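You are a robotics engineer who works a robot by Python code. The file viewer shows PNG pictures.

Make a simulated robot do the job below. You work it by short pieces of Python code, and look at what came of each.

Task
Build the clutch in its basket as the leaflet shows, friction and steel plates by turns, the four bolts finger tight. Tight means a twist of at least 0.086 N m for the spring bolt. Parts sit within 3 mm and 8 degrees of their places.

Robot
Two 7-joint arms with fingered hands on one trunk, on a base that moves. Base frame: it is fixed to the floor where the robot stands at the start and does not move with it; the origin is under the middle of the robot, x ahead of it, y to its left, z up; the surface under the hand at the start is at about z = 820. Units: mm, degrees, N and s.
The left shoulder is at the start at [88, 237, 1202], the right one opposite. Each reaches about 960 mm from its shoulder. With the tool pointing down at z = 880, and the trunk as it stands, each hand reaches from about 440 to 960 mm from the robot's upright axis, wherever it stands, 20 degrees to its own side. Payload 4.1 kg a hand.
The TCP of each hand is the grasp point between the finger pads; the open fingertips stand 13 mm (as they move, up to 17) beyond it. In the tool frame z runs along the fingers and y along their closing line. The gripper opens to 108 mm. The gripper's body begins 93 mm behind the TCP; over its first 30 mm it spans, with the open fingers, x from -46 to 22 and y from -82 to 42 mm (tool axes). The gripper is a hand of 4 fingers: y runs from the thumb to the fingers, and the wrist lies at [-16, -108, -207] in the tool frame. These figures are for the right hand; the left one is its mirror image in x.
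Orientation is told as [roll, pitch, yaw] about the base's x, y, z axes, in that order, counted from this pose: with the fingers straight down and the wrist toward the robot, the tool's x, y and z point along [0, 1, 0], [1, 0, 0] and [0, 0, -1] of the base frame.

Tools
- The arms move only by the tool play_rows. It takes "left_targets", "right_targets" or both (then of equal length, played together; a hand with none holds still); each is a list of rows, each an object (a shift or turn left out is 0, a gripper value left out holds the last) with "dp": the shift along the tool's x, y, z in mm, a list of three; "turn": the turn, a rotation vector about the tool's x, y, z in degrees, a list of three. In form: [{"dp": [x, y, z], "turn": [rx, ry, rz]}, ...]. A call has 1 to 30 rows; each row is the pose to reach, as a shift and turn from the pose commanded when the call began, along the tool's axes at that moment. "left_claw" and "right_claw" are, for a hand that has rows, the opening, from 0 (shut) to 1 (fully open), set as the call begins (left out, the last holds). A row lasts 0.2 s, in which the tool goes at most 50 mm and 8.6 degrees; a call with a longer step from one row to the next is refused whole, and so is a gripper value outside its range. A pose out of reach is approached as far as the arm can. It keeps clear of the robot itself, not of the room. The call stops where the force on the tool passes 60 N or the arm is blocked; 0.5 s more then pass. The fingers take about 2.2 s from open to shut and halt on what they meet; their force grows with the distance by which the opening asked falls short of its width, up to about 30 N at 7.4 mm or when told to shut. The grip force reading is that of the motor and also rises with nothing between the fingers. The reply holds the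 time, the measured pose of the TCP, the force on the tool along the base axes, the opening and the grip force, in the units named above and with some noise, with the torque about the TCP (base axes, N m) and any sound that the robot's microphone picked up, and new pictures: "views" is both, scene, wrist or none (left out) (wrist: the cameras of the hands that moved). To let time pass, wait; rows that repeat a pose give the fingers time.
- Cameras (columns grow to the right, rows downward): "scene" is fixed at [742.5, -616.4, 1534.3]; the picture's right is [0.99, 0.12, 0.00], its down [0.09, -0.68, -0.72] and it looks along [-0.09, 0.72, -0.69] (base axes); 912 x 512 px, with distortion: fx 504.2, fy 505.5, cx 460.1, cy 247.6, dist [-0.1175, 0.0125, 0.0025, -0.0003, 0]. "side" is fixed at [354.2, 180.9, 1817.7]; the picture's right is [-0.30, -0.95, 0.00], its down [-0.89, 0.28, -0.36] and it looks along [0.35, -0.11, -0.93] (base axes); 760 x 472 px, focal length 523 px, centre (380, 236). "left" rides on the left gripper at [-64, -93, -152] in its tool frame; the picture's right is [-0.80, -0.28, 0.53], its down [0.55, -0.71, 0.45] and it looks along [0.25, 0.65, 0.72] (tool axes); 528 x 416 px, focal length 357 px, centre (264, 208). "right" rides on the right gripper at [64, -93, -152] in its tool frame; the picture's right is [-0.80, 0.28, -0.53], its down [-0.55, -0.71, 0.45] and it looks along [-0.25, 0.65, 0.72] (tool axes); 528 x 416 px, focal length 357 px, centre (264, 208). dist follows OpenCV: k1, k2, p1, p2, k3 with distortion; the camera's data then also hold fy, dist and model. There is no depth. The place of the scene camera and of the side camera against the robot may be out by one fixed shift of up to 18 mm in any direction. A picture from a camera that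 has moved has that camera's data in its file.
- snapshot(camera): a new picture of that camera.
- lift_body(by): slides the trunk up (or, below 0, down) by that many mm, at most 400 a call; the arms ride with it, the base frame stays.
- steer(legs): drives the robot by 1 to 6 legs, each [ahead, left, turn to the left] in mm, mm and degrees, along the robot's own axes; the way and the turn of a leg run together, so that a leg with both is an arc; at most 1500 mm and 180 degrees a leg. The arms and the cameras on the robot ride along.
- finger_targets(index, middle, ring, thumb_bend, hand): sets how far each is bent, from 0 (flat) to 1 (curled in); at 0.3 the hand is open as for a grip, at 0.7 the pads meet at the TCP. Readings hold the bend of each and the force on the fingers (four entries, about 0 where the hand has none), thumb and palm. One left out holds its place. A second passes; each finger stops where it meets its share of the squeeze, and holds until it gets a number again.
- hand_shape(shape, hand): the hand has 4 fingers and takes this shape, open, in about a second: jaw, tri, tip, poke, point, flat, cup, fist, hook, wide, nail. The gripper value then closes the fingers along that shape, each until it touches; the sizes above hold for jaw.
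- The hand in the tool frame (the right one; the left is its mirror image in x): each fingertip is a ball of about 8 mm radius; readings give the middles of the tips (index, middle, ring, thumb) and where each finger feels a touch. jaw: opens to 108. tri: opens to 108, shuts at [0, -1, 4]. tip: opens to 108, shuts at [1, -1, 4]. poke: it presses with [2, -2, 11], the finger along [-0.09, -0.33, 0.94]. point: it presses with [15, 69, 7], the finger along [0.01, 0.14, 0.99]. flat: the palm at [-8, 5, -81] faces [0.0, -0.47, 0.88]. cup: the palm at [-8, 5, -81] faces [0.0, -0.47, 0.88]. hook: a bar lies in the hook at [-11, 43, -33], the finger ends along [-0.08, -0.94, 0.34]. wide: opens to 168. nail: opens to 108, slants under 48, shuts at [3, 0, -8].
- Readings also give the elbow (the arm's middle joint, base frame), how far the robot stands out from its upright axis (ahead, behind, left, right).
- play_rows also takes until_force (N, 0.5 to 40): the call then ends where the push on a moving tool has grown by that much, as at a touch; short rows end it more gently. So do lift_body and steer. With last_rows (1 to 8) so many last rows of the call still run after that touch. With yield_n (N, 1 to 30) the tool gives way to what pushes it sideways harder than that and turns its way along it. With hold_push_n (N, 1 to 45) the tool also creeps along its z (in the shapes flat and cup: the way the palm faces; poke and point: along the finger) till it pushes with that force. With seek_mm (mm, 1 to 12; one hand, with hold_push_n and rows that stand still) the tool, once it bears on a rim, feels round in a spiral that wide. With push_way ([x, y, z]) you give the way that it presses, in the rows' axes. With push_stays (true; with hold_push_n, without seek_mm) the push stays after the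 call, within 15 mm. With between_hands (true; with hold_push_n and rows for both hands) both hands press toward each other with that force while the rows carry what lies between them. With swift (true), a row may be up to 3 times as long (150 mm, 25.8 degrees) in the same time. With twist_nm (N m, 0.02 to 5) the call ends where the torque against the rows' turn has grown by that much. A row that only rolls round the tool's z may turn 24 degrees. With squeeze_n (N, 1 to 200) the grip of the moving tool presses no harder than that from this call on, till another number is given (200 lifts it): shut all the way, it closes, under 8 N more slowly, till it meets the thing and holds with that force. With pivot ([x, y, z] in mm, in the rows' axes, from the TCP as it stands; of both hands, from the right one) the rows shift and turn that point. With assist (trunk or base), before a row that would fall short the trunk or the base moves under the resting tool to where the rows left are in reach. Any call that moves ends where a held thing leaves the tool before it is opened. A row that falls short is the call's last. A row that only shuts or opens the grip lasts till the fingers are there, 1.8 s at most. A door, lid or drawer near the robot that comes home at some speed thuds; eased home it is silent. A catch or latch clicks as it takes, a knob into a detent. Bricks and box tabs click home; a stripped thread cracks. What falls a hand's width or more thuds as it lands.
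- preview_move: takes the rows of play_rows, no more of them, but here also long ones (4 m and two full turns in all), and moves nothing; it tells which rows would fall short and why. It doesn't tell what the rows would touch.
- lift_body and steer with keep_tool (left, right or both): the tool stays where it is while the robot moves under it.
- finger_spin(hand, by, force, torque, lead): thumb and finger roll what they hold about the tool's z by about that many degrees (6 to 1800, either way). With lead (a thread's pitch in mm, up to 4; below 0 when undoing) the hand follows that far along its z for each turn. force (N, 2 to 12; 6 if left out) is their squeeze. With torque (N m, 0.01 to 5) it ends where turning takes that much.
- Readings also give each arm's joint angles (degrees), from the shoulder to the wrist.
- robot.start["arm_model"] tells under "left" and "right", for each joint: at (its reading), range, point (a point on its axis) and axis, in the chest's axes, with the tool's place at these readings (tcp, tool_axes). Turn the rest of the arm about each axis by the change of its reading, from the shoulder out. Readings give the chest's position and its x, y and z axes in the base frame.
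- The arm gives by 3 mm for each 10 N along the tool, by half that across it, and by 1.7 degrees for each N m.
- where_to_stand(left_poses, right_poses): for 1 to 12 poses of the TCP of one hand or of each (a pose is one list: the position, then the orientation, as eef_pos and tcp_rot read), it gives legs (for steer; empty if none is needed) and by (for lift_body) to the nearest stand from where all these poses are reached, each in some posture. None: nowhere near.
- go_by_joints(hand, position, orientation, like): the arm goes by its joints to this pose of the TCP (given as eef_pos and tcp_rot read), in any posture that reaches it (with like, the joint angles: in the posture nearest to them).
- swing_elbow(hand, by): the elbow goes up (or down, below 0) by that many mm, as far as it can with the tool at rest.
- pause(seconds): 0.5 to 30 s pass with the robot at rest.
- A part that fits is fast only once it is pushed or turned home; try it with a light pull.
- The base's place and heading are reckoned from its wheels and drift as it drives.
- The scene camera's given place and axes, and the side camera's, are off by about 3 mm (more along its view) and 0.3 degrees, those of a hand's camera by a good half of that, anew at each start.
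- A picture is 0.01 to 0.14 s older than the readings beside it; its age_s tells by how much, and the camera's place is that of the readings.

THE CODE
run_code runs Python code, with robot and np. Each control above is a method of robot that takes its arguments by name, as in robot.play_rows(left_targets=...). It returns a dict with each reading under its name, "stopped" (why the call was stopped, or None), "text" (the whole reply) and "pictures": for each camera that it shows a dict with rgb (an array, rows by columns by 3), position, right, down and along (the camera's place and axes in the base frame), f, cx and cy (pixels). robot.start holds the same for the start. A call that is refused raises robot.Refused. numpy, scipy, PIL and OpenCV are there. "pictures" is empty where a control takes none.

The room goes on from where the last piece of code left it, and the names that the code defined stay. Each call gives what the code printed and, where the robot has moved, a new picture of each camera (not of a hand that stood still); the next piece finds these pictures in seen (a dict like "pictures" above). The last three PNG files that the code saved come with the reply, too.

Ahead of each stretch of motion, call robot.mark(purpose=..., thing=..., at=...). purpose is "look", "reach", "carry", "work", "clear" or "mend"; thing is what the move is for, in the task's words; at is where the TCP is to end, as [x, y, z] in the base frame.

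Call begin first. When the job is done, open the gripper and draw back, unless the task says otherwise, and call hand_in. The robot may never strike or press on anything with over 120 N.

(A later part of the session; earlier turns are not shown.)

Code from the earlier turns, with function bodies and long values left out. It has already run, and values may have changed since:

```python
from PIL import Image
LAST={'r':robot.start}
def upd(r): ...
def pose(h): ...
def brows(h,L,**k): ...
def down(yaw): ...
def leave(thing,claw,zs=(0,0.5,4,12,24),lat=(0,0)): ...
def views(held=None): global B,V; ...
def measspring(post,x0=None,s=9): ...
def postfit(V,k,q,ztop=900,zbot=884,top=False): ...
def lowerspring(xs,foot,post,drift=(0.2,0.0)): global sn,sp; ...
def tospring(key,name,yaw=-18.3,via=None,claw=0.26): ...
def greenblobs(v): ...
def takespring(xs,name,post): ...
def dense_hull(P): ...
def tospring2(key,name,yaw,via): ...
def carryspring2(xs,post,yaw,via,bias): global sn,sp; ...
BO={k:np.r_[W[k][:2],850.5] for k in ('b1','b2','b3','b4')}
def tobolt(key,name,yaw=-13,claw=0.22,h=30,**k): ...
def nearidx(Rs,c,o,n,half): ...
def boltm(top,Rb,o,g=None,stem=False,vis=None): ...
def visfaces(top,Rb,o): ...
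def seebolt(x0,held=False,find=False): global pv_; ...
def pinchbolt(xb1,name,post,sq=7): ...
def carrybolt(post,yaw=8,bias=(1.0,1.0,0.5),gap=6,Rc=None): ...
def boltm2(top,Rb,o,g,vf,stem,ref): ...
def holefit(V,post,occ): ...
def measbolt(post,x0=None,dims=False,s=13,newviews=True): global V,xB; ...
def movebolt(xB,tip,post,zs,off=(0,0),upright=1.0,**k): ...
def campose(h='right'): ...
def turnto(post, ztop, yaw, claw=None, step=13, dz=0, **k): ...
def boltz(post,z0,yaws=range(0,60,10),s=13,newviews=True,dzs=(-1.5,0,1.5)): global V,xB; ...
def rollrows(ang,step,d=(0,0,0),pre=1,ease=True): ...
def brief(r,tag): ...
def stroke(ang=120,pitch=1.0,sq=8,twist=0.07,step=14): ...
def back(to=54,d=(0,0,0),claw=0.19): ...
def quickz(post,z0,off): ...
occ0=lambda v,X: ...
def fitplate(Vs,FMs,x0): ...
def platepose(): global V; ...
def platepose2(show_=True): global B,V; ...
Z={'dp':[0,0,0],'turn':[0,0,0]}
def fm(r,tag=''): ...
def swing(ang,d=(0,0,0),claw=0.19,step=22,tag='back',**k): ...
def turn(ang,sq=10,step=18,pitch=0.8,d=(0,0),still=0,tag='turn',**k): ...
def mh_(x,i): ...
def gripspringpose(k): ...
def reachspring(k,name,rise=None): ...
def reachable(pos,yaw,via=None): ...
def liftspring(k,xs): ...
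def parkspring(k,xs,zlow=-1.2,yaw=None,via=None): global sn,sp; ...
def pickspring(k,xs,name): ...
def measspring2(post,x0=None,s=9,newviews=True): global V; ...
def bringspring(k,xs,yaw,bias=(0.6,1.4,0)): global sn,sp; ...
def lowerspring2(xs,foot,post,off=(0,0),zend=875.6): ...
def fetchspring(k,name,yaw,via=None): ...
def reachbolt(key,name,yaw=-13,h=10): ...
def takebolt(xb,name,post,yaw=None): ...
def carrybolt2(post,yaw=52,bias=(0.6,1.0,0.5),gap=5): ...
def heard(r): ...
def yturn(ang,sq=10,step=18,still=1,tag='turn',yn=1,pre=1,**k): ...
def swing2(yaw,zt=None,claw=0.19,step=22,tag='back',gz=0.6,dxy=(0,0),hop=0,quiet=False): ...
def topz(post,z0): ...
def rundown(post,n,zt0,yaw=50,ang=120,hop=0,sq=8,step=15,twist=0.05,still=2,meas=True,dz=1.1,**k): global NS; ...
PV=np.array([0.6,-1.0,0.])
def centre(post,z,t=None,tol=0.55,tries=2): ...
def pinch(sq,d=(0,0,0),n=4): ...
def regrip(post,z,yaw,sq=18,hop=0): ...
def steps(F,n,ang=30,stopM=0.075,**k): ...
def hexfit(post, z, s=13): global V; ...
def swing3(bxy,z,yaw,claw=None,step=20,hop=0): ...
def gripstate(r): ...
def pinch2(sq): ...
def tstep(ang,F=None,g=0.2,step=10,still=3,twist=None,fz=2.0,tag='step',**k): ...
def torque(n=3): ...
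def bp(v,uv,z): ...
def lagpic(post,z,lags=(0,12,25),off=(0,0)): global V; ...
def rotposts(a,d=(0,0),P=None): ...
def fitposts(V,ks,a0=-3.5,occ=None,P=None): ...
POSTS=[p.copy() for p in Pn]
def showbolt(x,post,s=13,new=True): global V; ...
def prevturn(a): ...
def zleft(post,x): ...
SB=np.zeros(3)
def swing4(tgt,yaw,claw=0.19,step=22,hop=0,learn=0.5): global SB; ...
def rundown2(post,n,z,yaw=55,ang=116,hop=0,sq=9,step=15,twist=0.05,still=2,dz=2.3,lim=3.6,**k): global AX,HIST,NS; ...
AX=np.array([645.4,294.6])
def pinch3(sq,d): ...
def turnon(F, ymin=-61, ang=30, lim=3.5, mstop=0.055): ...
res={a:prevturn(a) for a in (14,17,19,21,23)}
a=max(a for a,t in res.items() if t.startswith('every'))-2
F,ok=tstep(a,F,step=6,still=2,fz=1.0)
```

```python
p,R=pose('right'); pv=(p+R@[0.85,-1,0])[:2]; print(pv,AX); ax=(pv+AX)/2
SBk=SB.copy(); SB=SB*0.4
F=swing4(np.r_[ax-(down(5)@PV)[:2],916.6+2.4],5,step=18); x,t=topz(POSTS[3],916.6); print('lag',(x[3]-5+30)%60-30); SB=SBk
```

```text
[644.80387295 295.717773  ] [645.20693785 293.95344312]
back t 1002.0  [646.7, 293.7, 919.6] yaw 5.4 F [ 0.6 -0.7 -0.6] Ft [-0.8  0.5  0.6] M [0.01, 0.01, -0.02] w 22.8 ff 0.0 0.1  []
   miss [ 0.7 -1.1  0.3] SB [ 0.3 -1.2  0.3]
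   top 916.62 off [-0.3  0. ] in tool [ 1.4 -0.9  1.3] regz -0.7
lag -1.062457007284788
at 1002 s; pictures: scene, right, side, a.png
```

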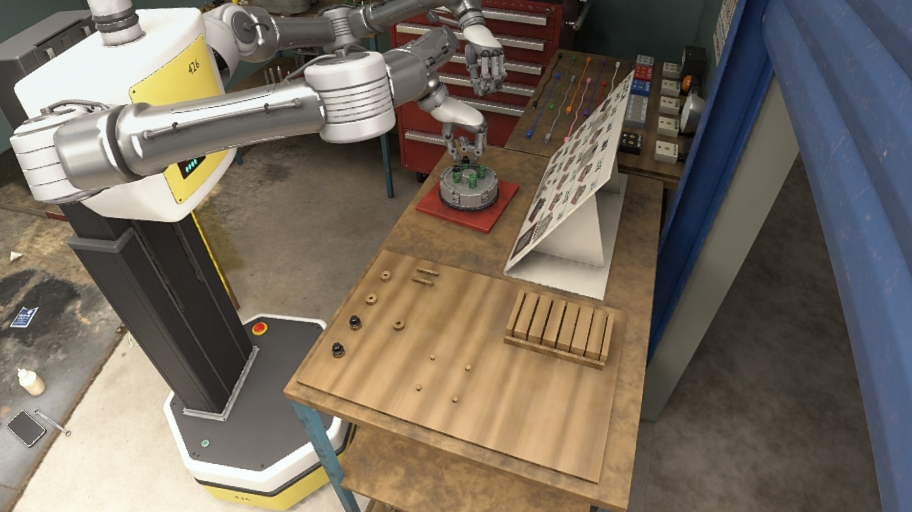

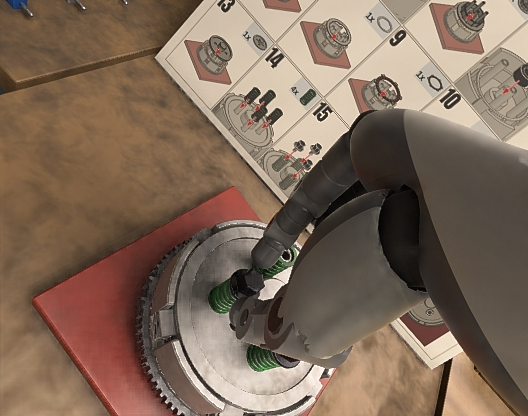

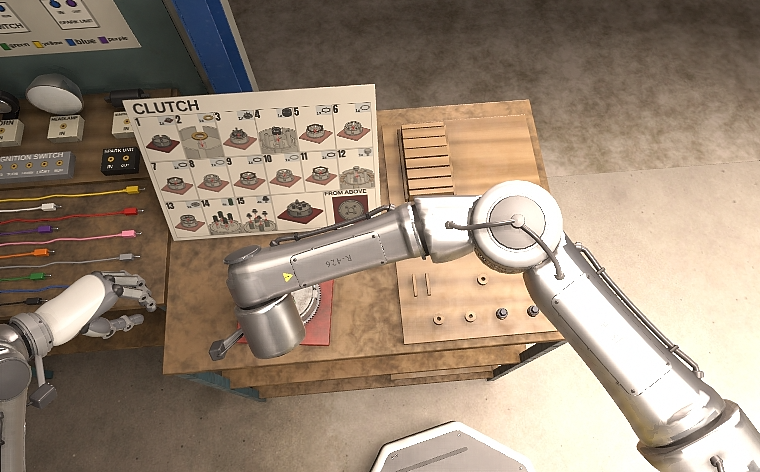

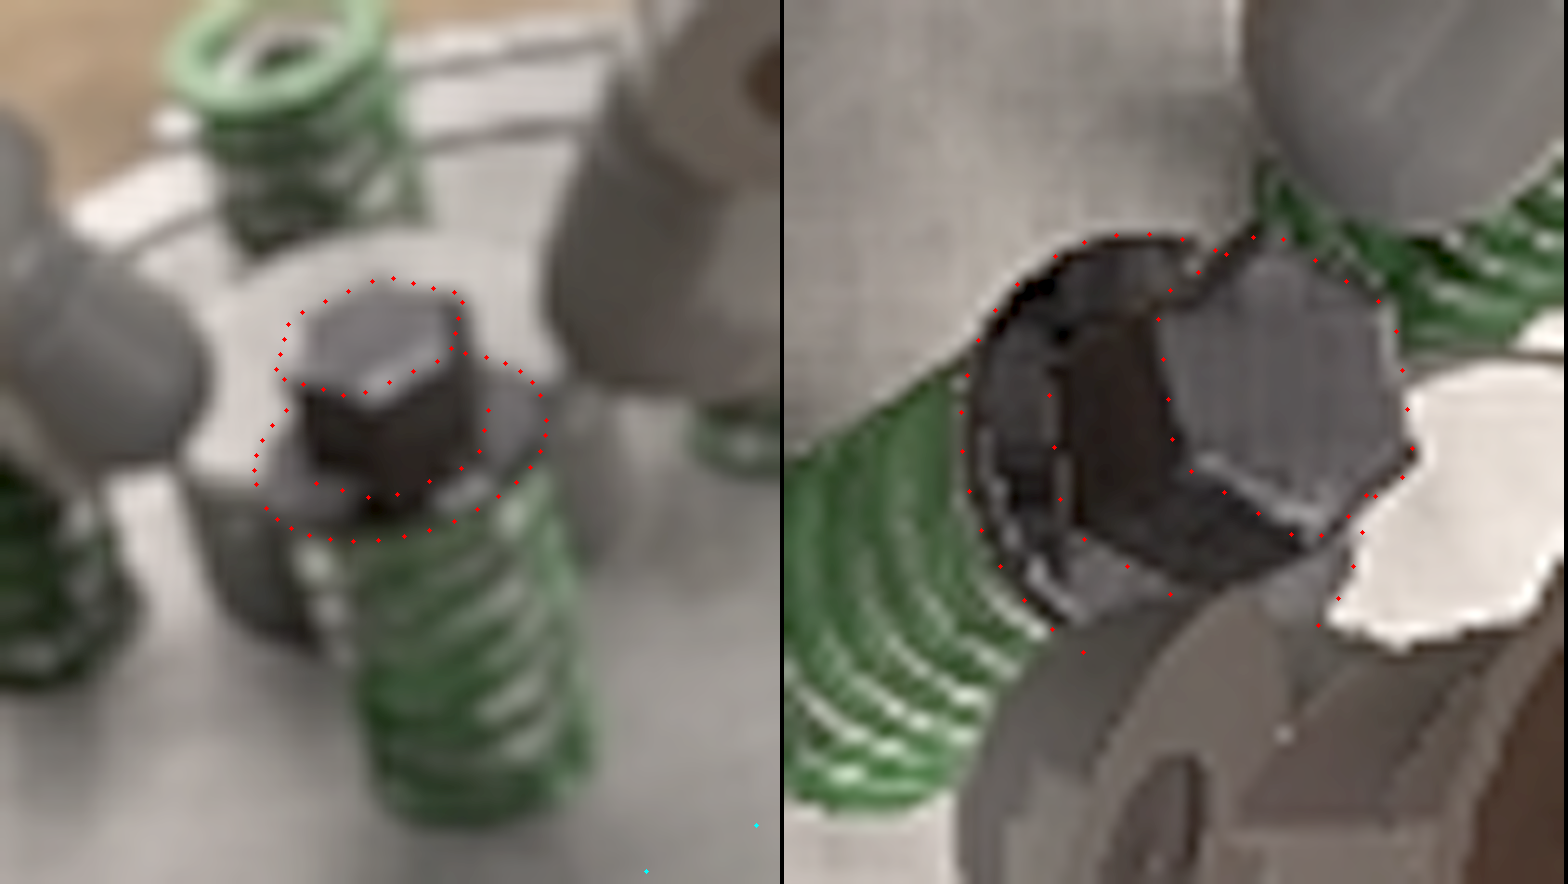

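```python
F,ok=pinch3(25,[0.5,0,0.3])
if ok and np.linalg.norm(F[:2])<3.5:
    F,ok=tstep(22,F,step=6,still=2,fz=1.0); m=torque(2)
```

```text
pinch t 1004.1  [646.8, 293.7, 919.1] yaw 5.1 Fm [ 1.4 -1.   0. ] Ft [-1.1  1.3 -0. ] M [0.0, -0.06, 0.02] w 6.5 ff 23.7 22.2 [1.3, 4.6, 4.0] []
        grip: span 11.9  x 1.3/0.8  z 4.0/2.7  ff 24/22 ok
step t 1005.8  [647.0, 293.5, 919.2] yaw -16.8 Fm [ 1.8 -2.9 -0.2] Ft [-2.2  2.5  0.1] M [-0.03, -0.05, 0.18] w 5.1 ff 25.7 23.3 [0.8, 5.4, 4.4] []
        grip: span 13.2  x 0.8/1.4  z 4.4/3.0  ff 26/23 ok
        Mz [0.18, 0.12, 0.15] mean 0.150 t 1007.2
at 1007 s; pictures: scene, right, side
```

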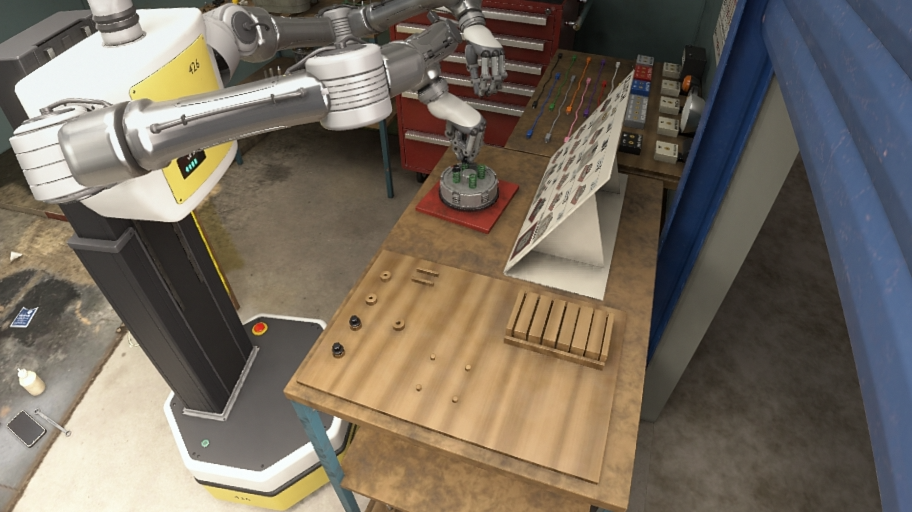

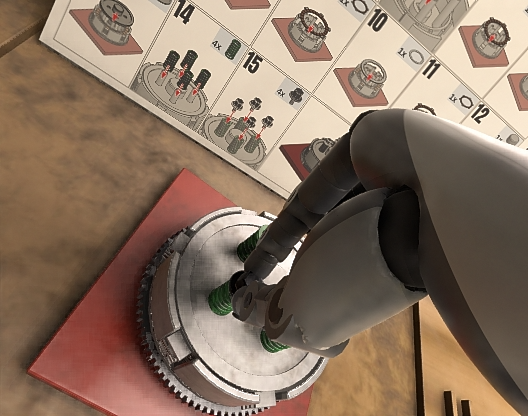

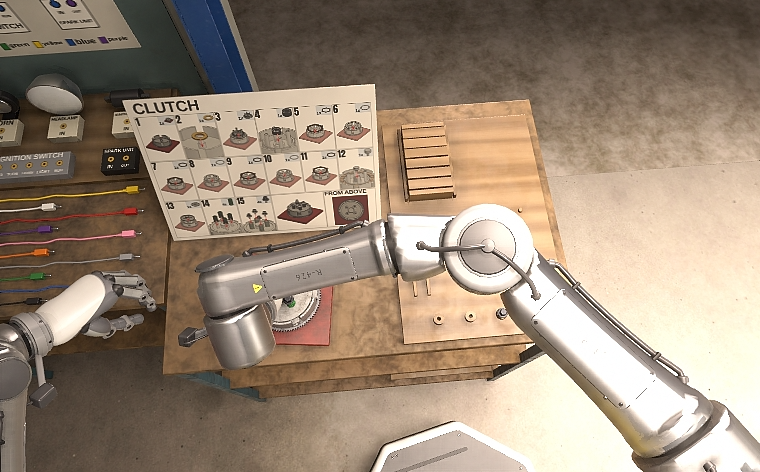

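```python
r=leave('spring bolt 2',0.22,zs=(0,0,1,6,16)); print(heard(r))
ONPOST=[(POSTS[k],9.6 if k in(1,3) else 8.2,916.4 if k in(1,3) else 905.6) for k in range(4)]
V=views(None)
xq=fitposts(V,[(0,2),(2,)],0,P=POSTS); print('hub turn, shift',xq.round(2))
print(BO['b3'],BO['b4'])
xb=reachbolt('b3','spring bolt 3')
```

```text
t 1009.5 stop None | right [645.2, 295.1, 936.2] [0.1, 0.1, -16.9] F [-0.5, 0.0, -0.2] M [-0.02, 0.02, 0.0] w 22.4 gf 0.0 [0.1, 0.0, 0.1, 0.0, 0.0, 0.1]
    ["right joints allow a turn about the tool's z of: [40.0, -80.0]"]
[]
reg [[-1.2, -3.0, -0.8], [-1.3, -2.5, -0.8]] [213, 203]
hub turn, shift [ 0.   -0.43  0.27]
[ 503.27067319 -112.65278849  852.1       ] [ 488.6315425  -170.30403195  850.5       ]
12 {'hand-leaflet': 178, 'hand-rack': 989, 'hand-table': -6, 'hand-lefthand': 121, 'hand-posts': 31}
every row is in reach
t 1012.6 stop None | right [502.3, -114.2, 864.4] [-0.3, 0.2, -13.2] F [-0.5, 0.3, 0.4] M [0.0, 0.02, 0.02] w 23.1 gf 0.1 [0.0, 0.0, 0.2, 0.0, 0.0, 0.0]
    ["right joints allow a turn about the tool's z of: [280.0, -130.0]"]
[[-0.3, 21.1, 4.8], [-10.3, -3.8, -51.0], [-26.8, -8.5, -59.9], [-1.3, -22.0, 4.2]] [88.9, 54.7, -101.5, 140.9, -136.5, 86.8, -53.9] [489.8, -374.6, 1244.7]
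bolt [ 501.09 -112.52  852.8     0.      0.    -10.75] score 37.4 top in tool [ 2.13 -1.43 11.2 ]
at 1013 s; pictures: scene, right, side, a.png
```

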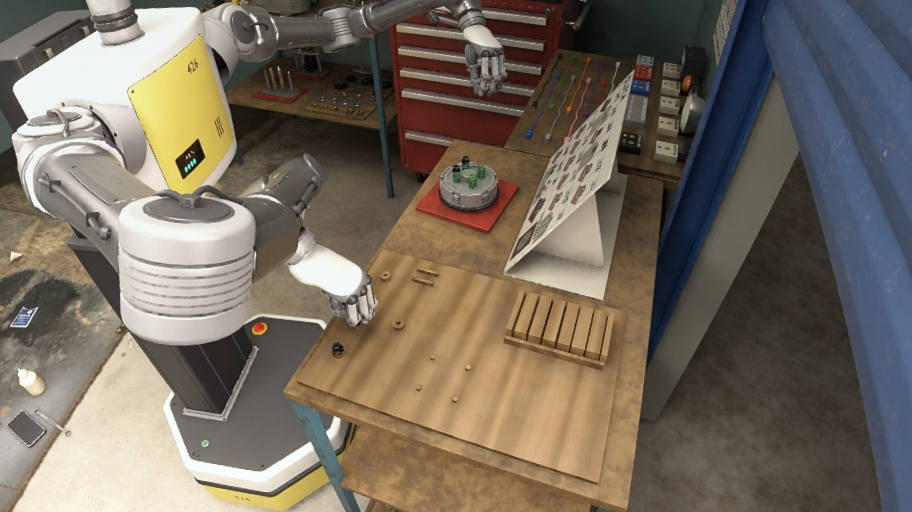

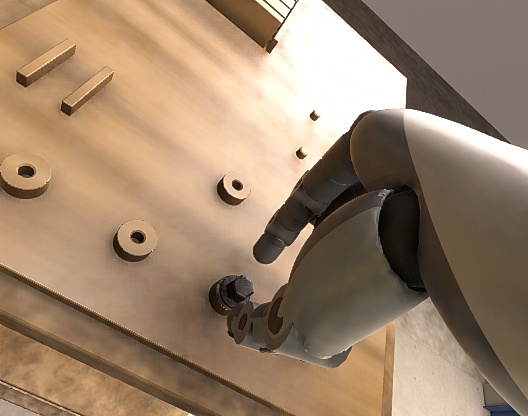

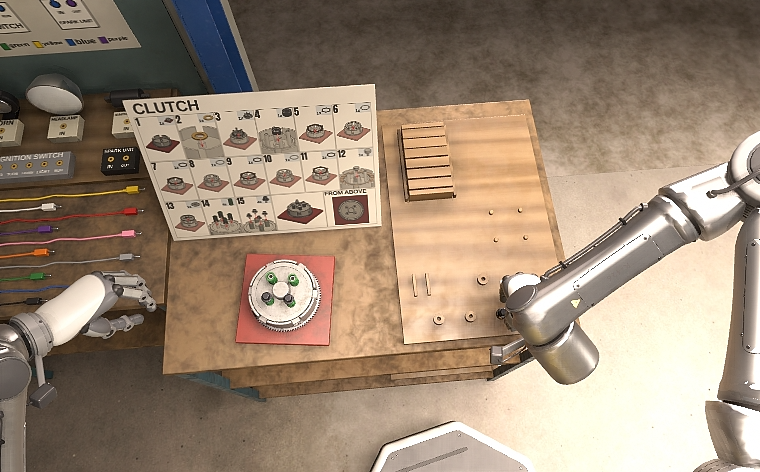

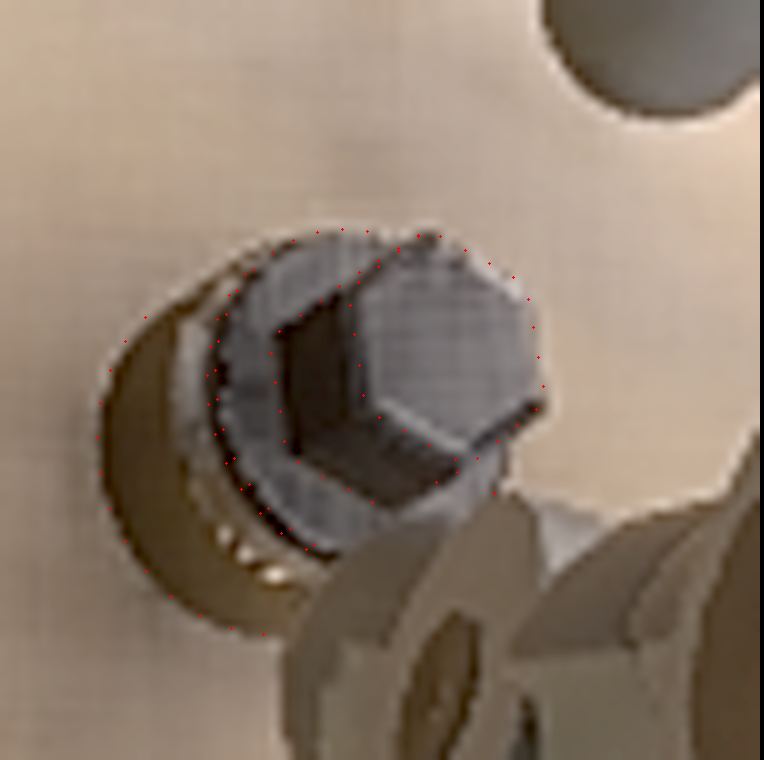

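```python
xb=takebolt(xb,'spring bolt 3',POSTS[0])
```

```text
t 1013.7 stop None | right [503.9, -112.8, 852.6] [0.1, 0.1, -10.9] F [0.1, 0.0, -0.7] M [0.03, 0.0, 0.06] w 23.1 gf 0.0 [0.0, 0.1, 0.0, 0.0, 0.0, 0.0]
    ["right joints allow a turn about the tool's z of: [280.0, -130.0]"]
bolt [ 501.76 -111.78  852.8     0.      0.     -9.68] score 34.6 top in tool [ 0.83 -2.34 -0.24]
d [-0.07 -1.34 -0.34]
t 1014.8 stop None | right [503.4, -113.1, 853.0] [0.1, 0.1, -10.9] F [-0.2, -0.8, -0.4] M [-0.03, -0.04, 0.0] w 8.5 gf 6.9 [4.8, 0.0, 0.1, 0.0, 4.7, 0.0]
    ["right joints allow a turn about the tool's z of: [280.0, -130.0]"]
[[0.7, 10.1, 3.9], [-10.1, -3.6, -54.5], [-27.0, -7.9, -62.3], [0.1, -14.0, 2.8]]
top z in tool 0.1088076634552496
t 1016.4 stop None | right [503.5, -113.0, 887.7] [0.1, 0.1, -10.9] F [0.0, -0.6, -0.4] M [-0.01, -0.01, 0.0] w 5.8 gf 6.8 [7.7, 0.0, 0.0, 0.0, 7.9, 0.0]
    ["right joints allow a turn about the tool's z of: [280.0, -120.0]"]
[[0.6, 10.0, 5.1], [-9.1, -2.5, -62.8], [-26.9, -4.4, -70.8], [-0.4, -12.5, 3.6]]
bolt [ 502.73 -111.54  887.19    3.23    4.77  -10.29] score 35.5 top in tool [ 1.65 -0.51  0.11]
at 1016 s; pictures: scene, right, side, a.png
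```

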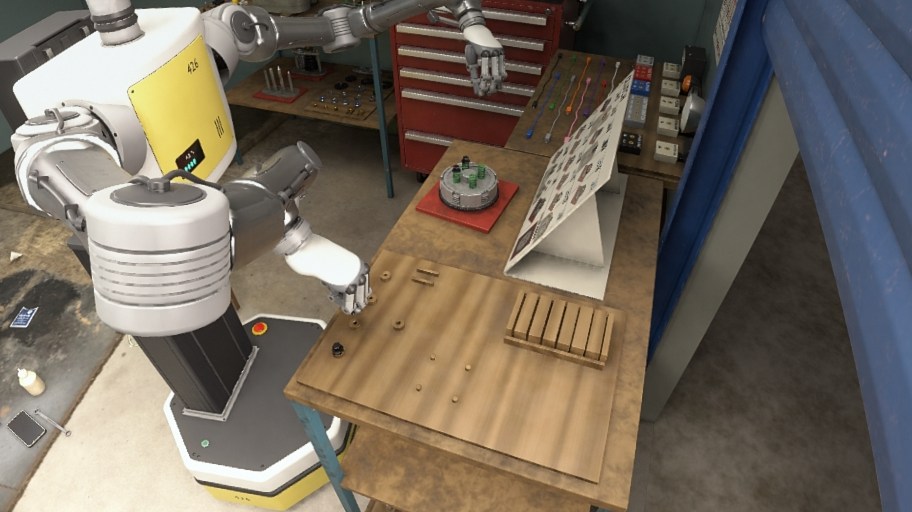

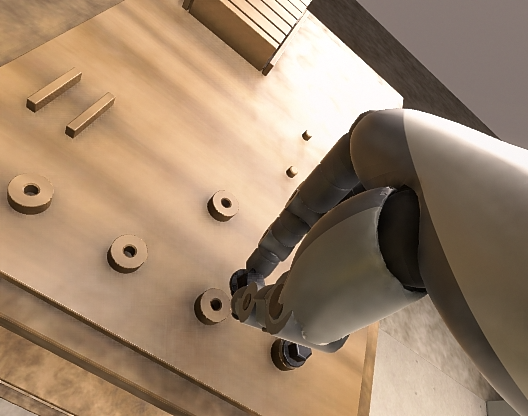

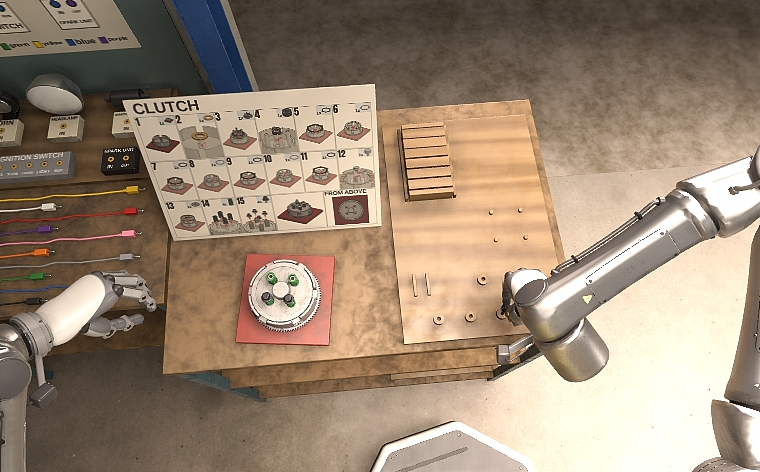

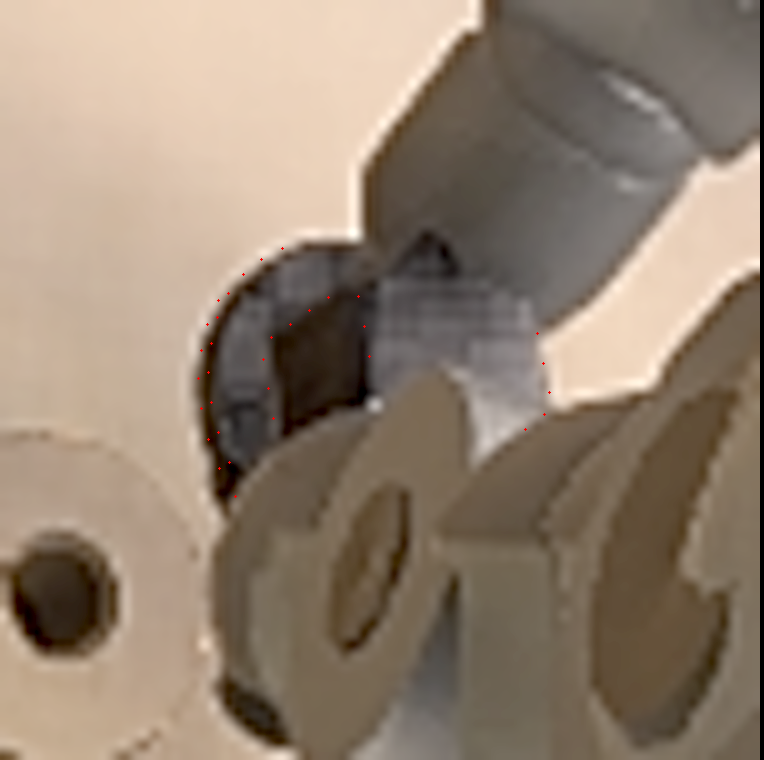

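```python
r=carrybolt2(POSTS[0],yaw=50,bias=(0.8,0.3,0.5)); print(heard(r))
xB,tip=measbolt(POSTS[0])
```

```text
12 {'hand-leaflet': 146, 'hand-rack': 1023, 'hand-table': 32, 'hand-lefthand': 151, 'hand-posts': 21}
every row is in reach
t 1019.4 stop None | right [664.9, 241.6, 934.6] [-0.3, 0.3, 49.8] F [0.5, -0.5, -0.9] M [-0.02, 0.01, 0.0] w 5.8 gf 6.9 [7.4, 0.0, 0.1, 0.1, 7.5, 0.1]
    ["right joints allow a turn about the tool's z of: [130.0, -10.0]"]
[[0.6, 10.0, 5.1], [-8.9, -3.0, -63.9], [-26.9, -4.4, -70.8], [-0.4, -12.5, 3.6]] [98.8, 23.0, -92.5, 80.8, -99.0, 41.0, -142.9] [547.3, -158.7, 1255.6]
[]
reg [[-1.2, -3.0, -0.8], [-0.8, 1.1, -0.4]] [230, 220]
x [663.14 241.9  932.28  -2.62   0.49  62.09] score 63.8
top [ -3.36  -0.49 932.28] tip [ -3.55  -1.53 909.41] top in tool [ 1.   -2.15  0.46]
hole [[-0.39, 0.24], [-0.74, -0.94]]
at 1019 s; pictures: scene, right, side, a.png
```

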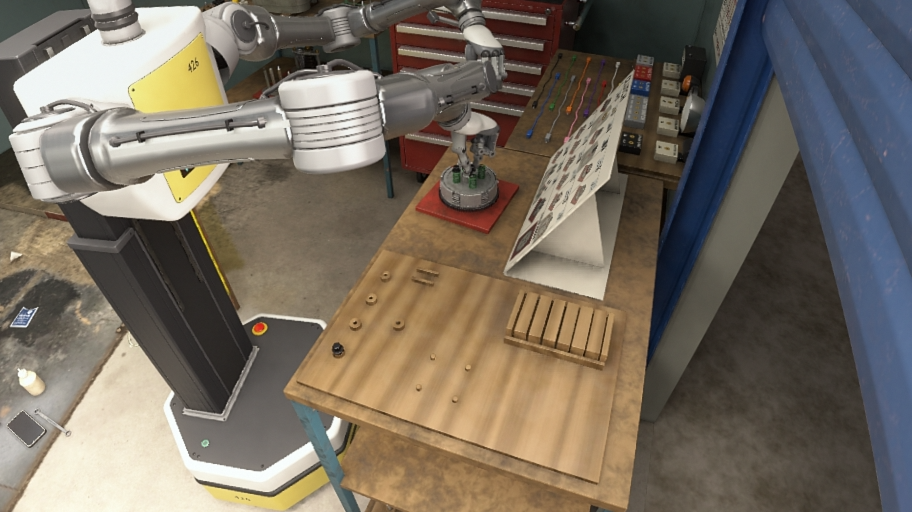

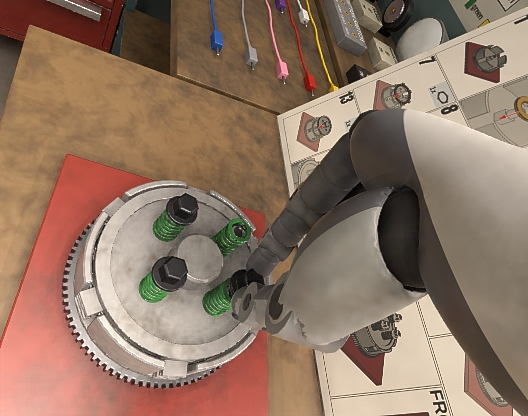

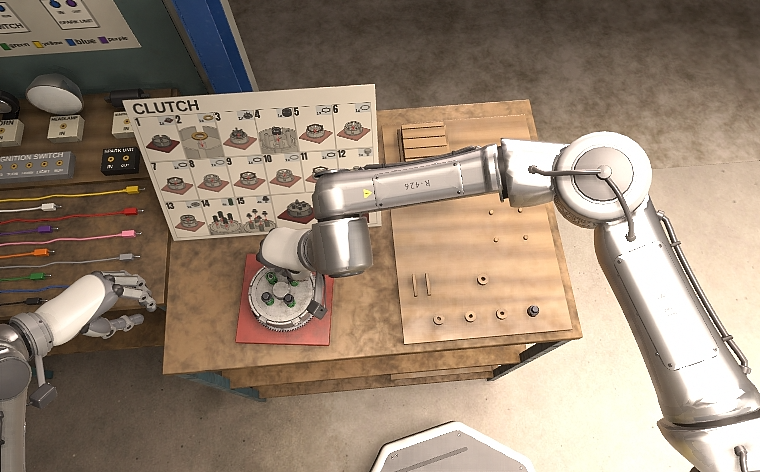

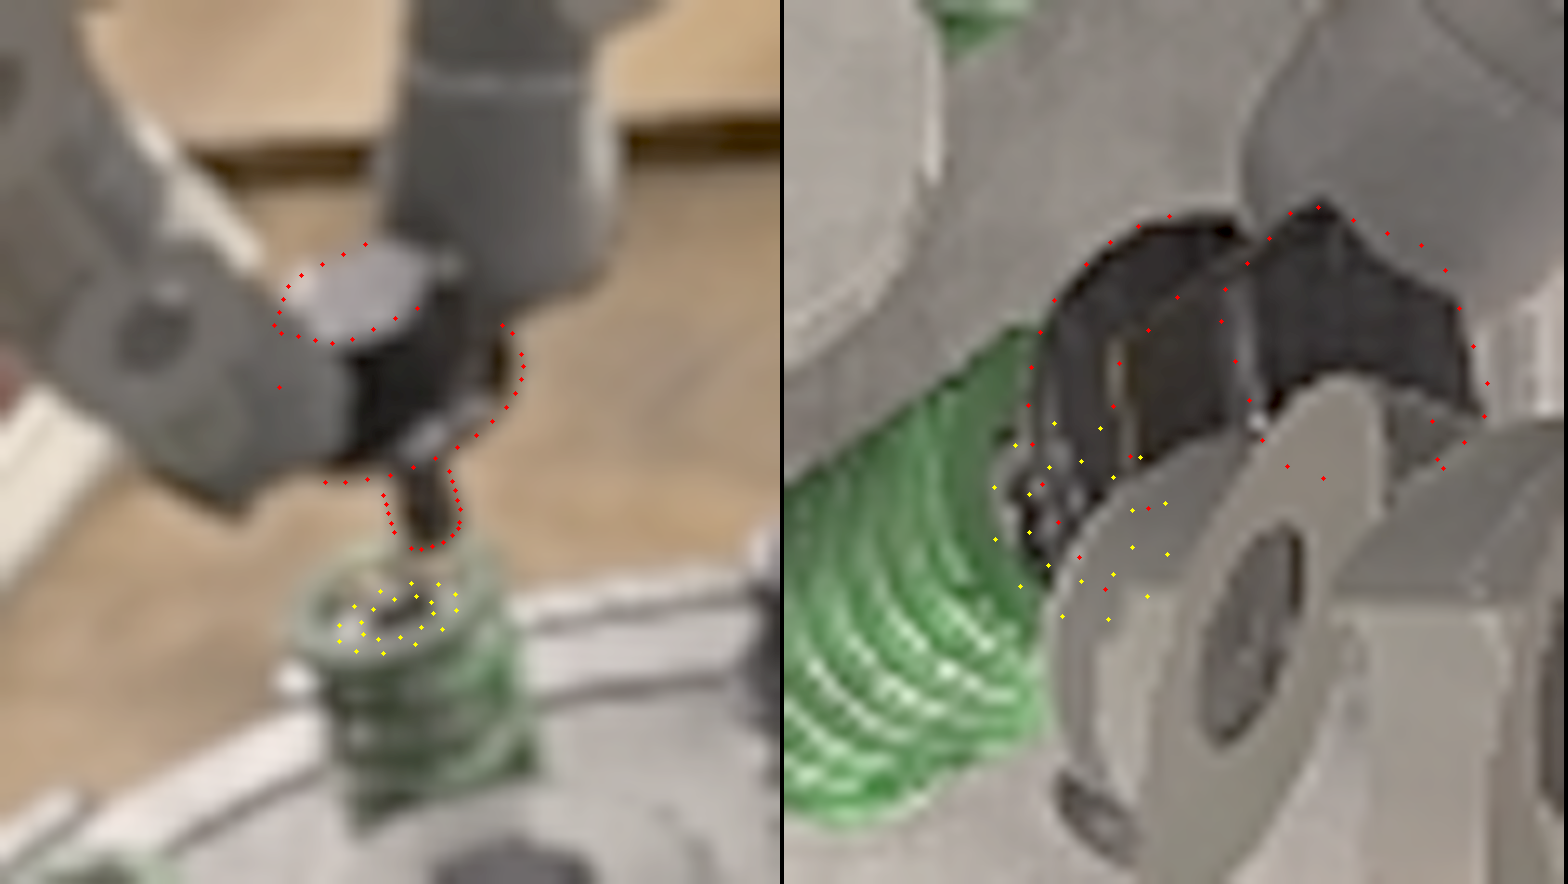

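```python
hoff=np.array([-0.5,0.0])
x0=movebolt(xB,tip,POSTS[0],(908.3,906.3,904.8),off=hoff,upright=0.3,until_force=2); x0[5]=52
showbolt(x0,POSTS[0]); imA=np.array(Image.open('a.png'))
xB,tip=measbolt(POSTS[0],x0,newviews=False); Image.fromarray(imA).save('b.png')
```

```text
t 1020.5 stop None | right [669.6, 242.8, 930.7] [0.3, -0.7, 49.8] F [0.2, 0.4, -0.4] M [0.0, 0.01, 0.01] w 5.9 gf 7.5 [7.5, 0.0, 0.0, 0.1, 7.5, 0.0]
    ["right joints allow a turn about the tool's z of: [130.0, -10.0]"]
moved [ 4.68  2.71 -3.62]
reg [[-1.1, -3.1, -0.9], [-1.4, -1.7, -1.6]] [230, 240]
top [  1.32   2.23 928.64] tip [  1.21   1.63 905.75] tilt [-1.5  0.3]
x [667.58 243.84 927.71  -2.95   0.63  48.97] score 59.3
top [  1.08   1.45 927.71] tip [  0.83   0.27 904.85] top in tool [ 1.98 -0.36  0.25]
at 1021 s; pictures: scene, right, side, a.png, b.png
```

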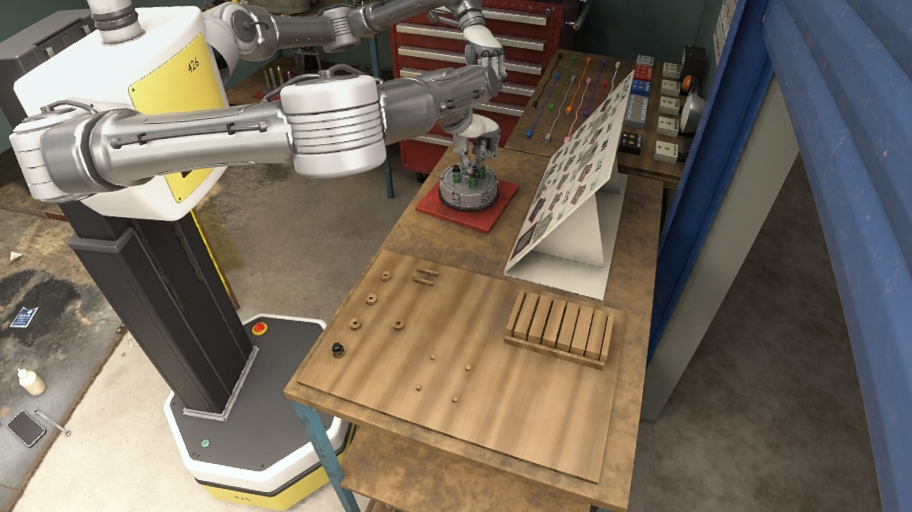

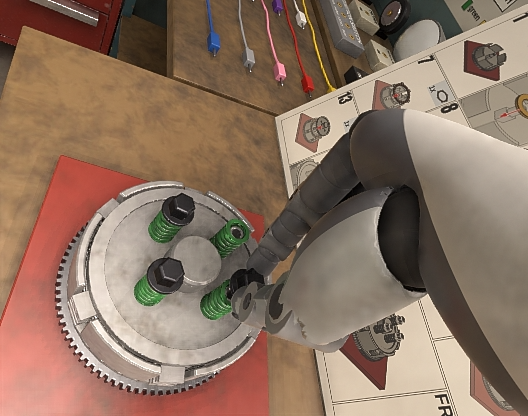

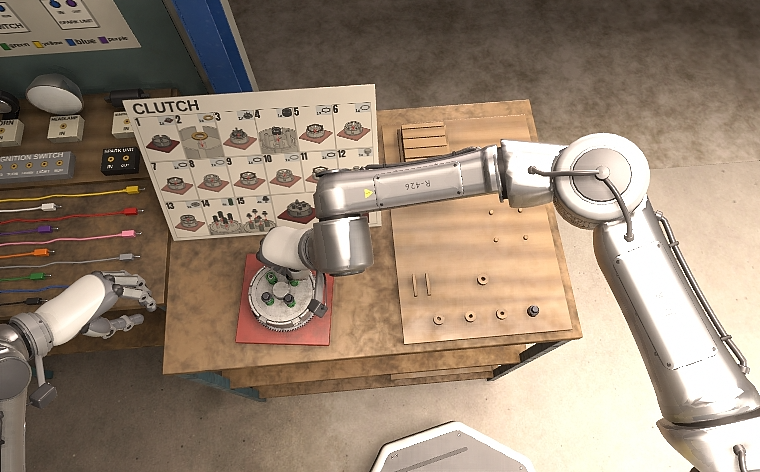

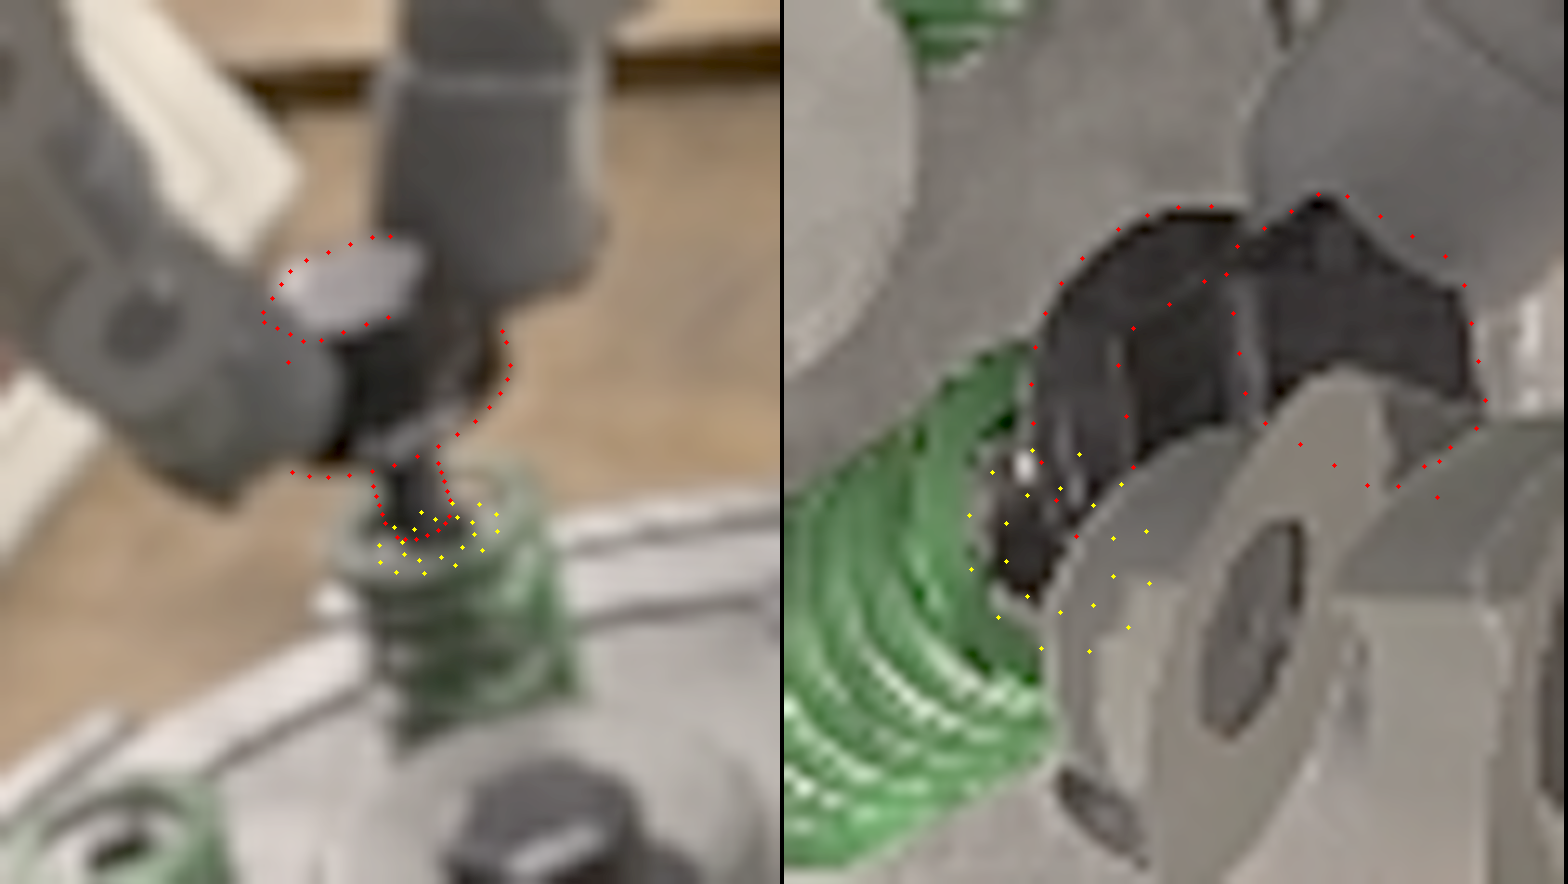

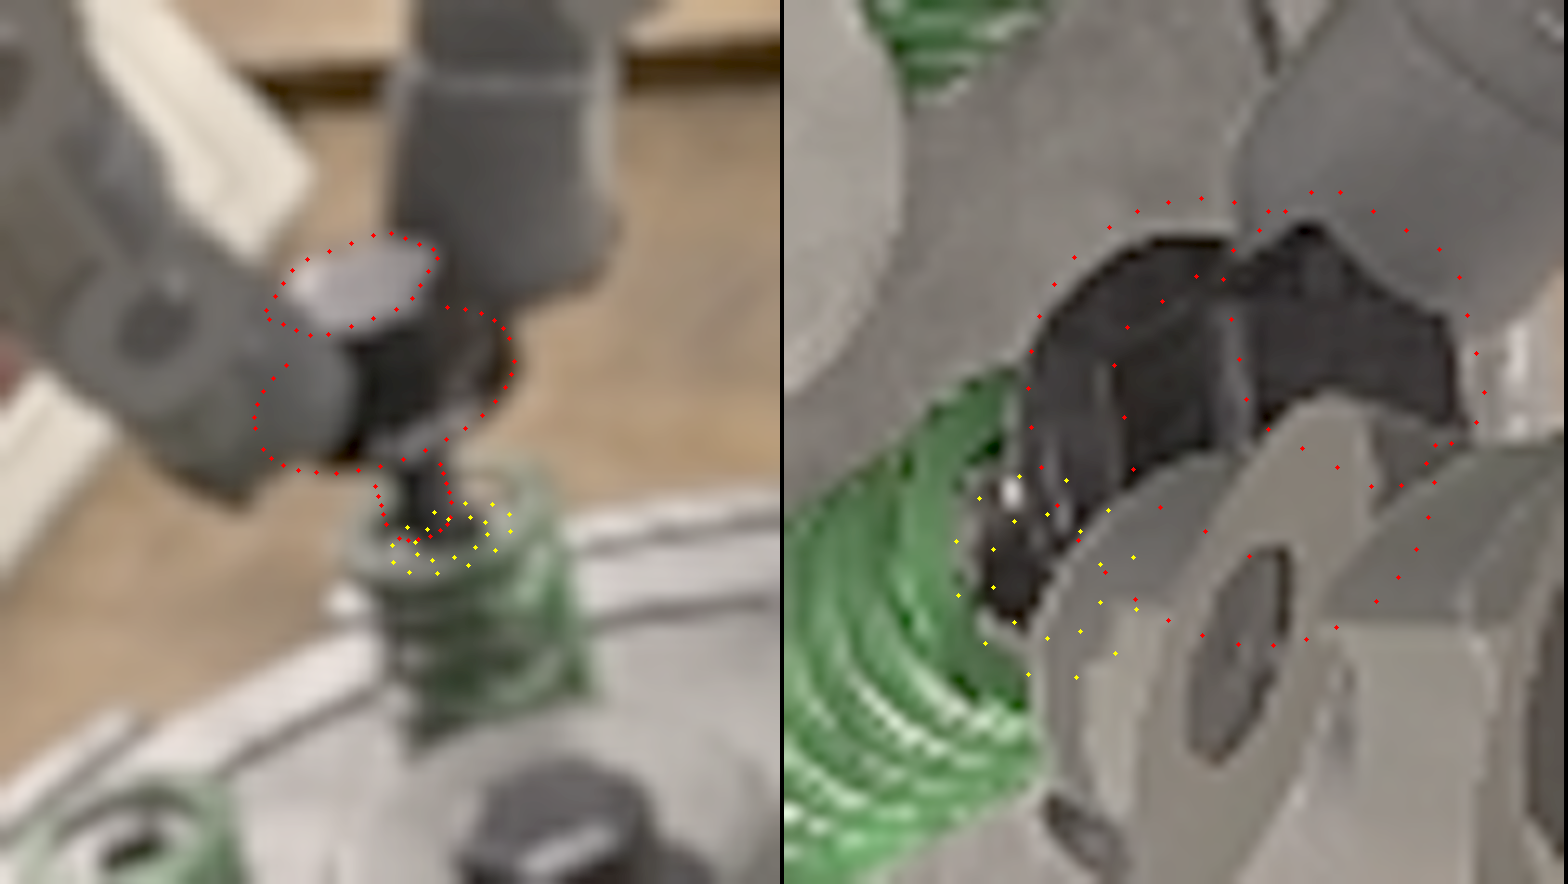

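```python
p0,_=pose('right')
r=brows('right',[[-1.1,-0.5,-0.5],[-1.1,-0.5,-1.6],[-1.1,-0.6,-3.2],[-1.1,-0.7,-4.8],[-1.1,-0.8,-6.2],[-1.1,-0.8,-7.4]],until_force=2); print(heard(r))
p1,_=pose('right'); print((p1-p0).round(2))
x1=xB.copy(); x1[:3]+=p1-p0
xB,tip=measbolt(POSTS[0],x1)
```

```text
t 1022.3 stop stopped in row 6 (right hand): the force on the tool changed by as much as was asked; the commanded pose now lies on the row's line, as far along as the tool got | right [669.0, 243.2, 923.1] [0.3, -0.7, 49.8] F [0.1, -0.1, -0.7] M [0.0, 0.0, 0.0] w 5.3 gf 7.2 [8.0, 0.0, 0.0, 0.0, 7.6, 0.0]
    ["right joints allow a turn about the tool's z of: [130.0, -10.0]", "stopped in row 6 (right hand): the force on the tool changed by as much as was asked; the commanded pose now lies on the row's line, as far along as the tool got"]
[]
[-0.88 -0.16 -7.72]
reg [[-1.2, -2.9, -0.9], [-1.1, -1.1, 0.4]] [230, 232]
x [666.32 243.47 921.7   -2.04  -0.61  51.99] score 56.3
top [ -0.18   1.08 921.7 ] tip [  0.06   0.26 898.81] top in tool [ 1.96 -1.38  0.53]
at 1022 s; pictures: scene, right, side, a.png
```

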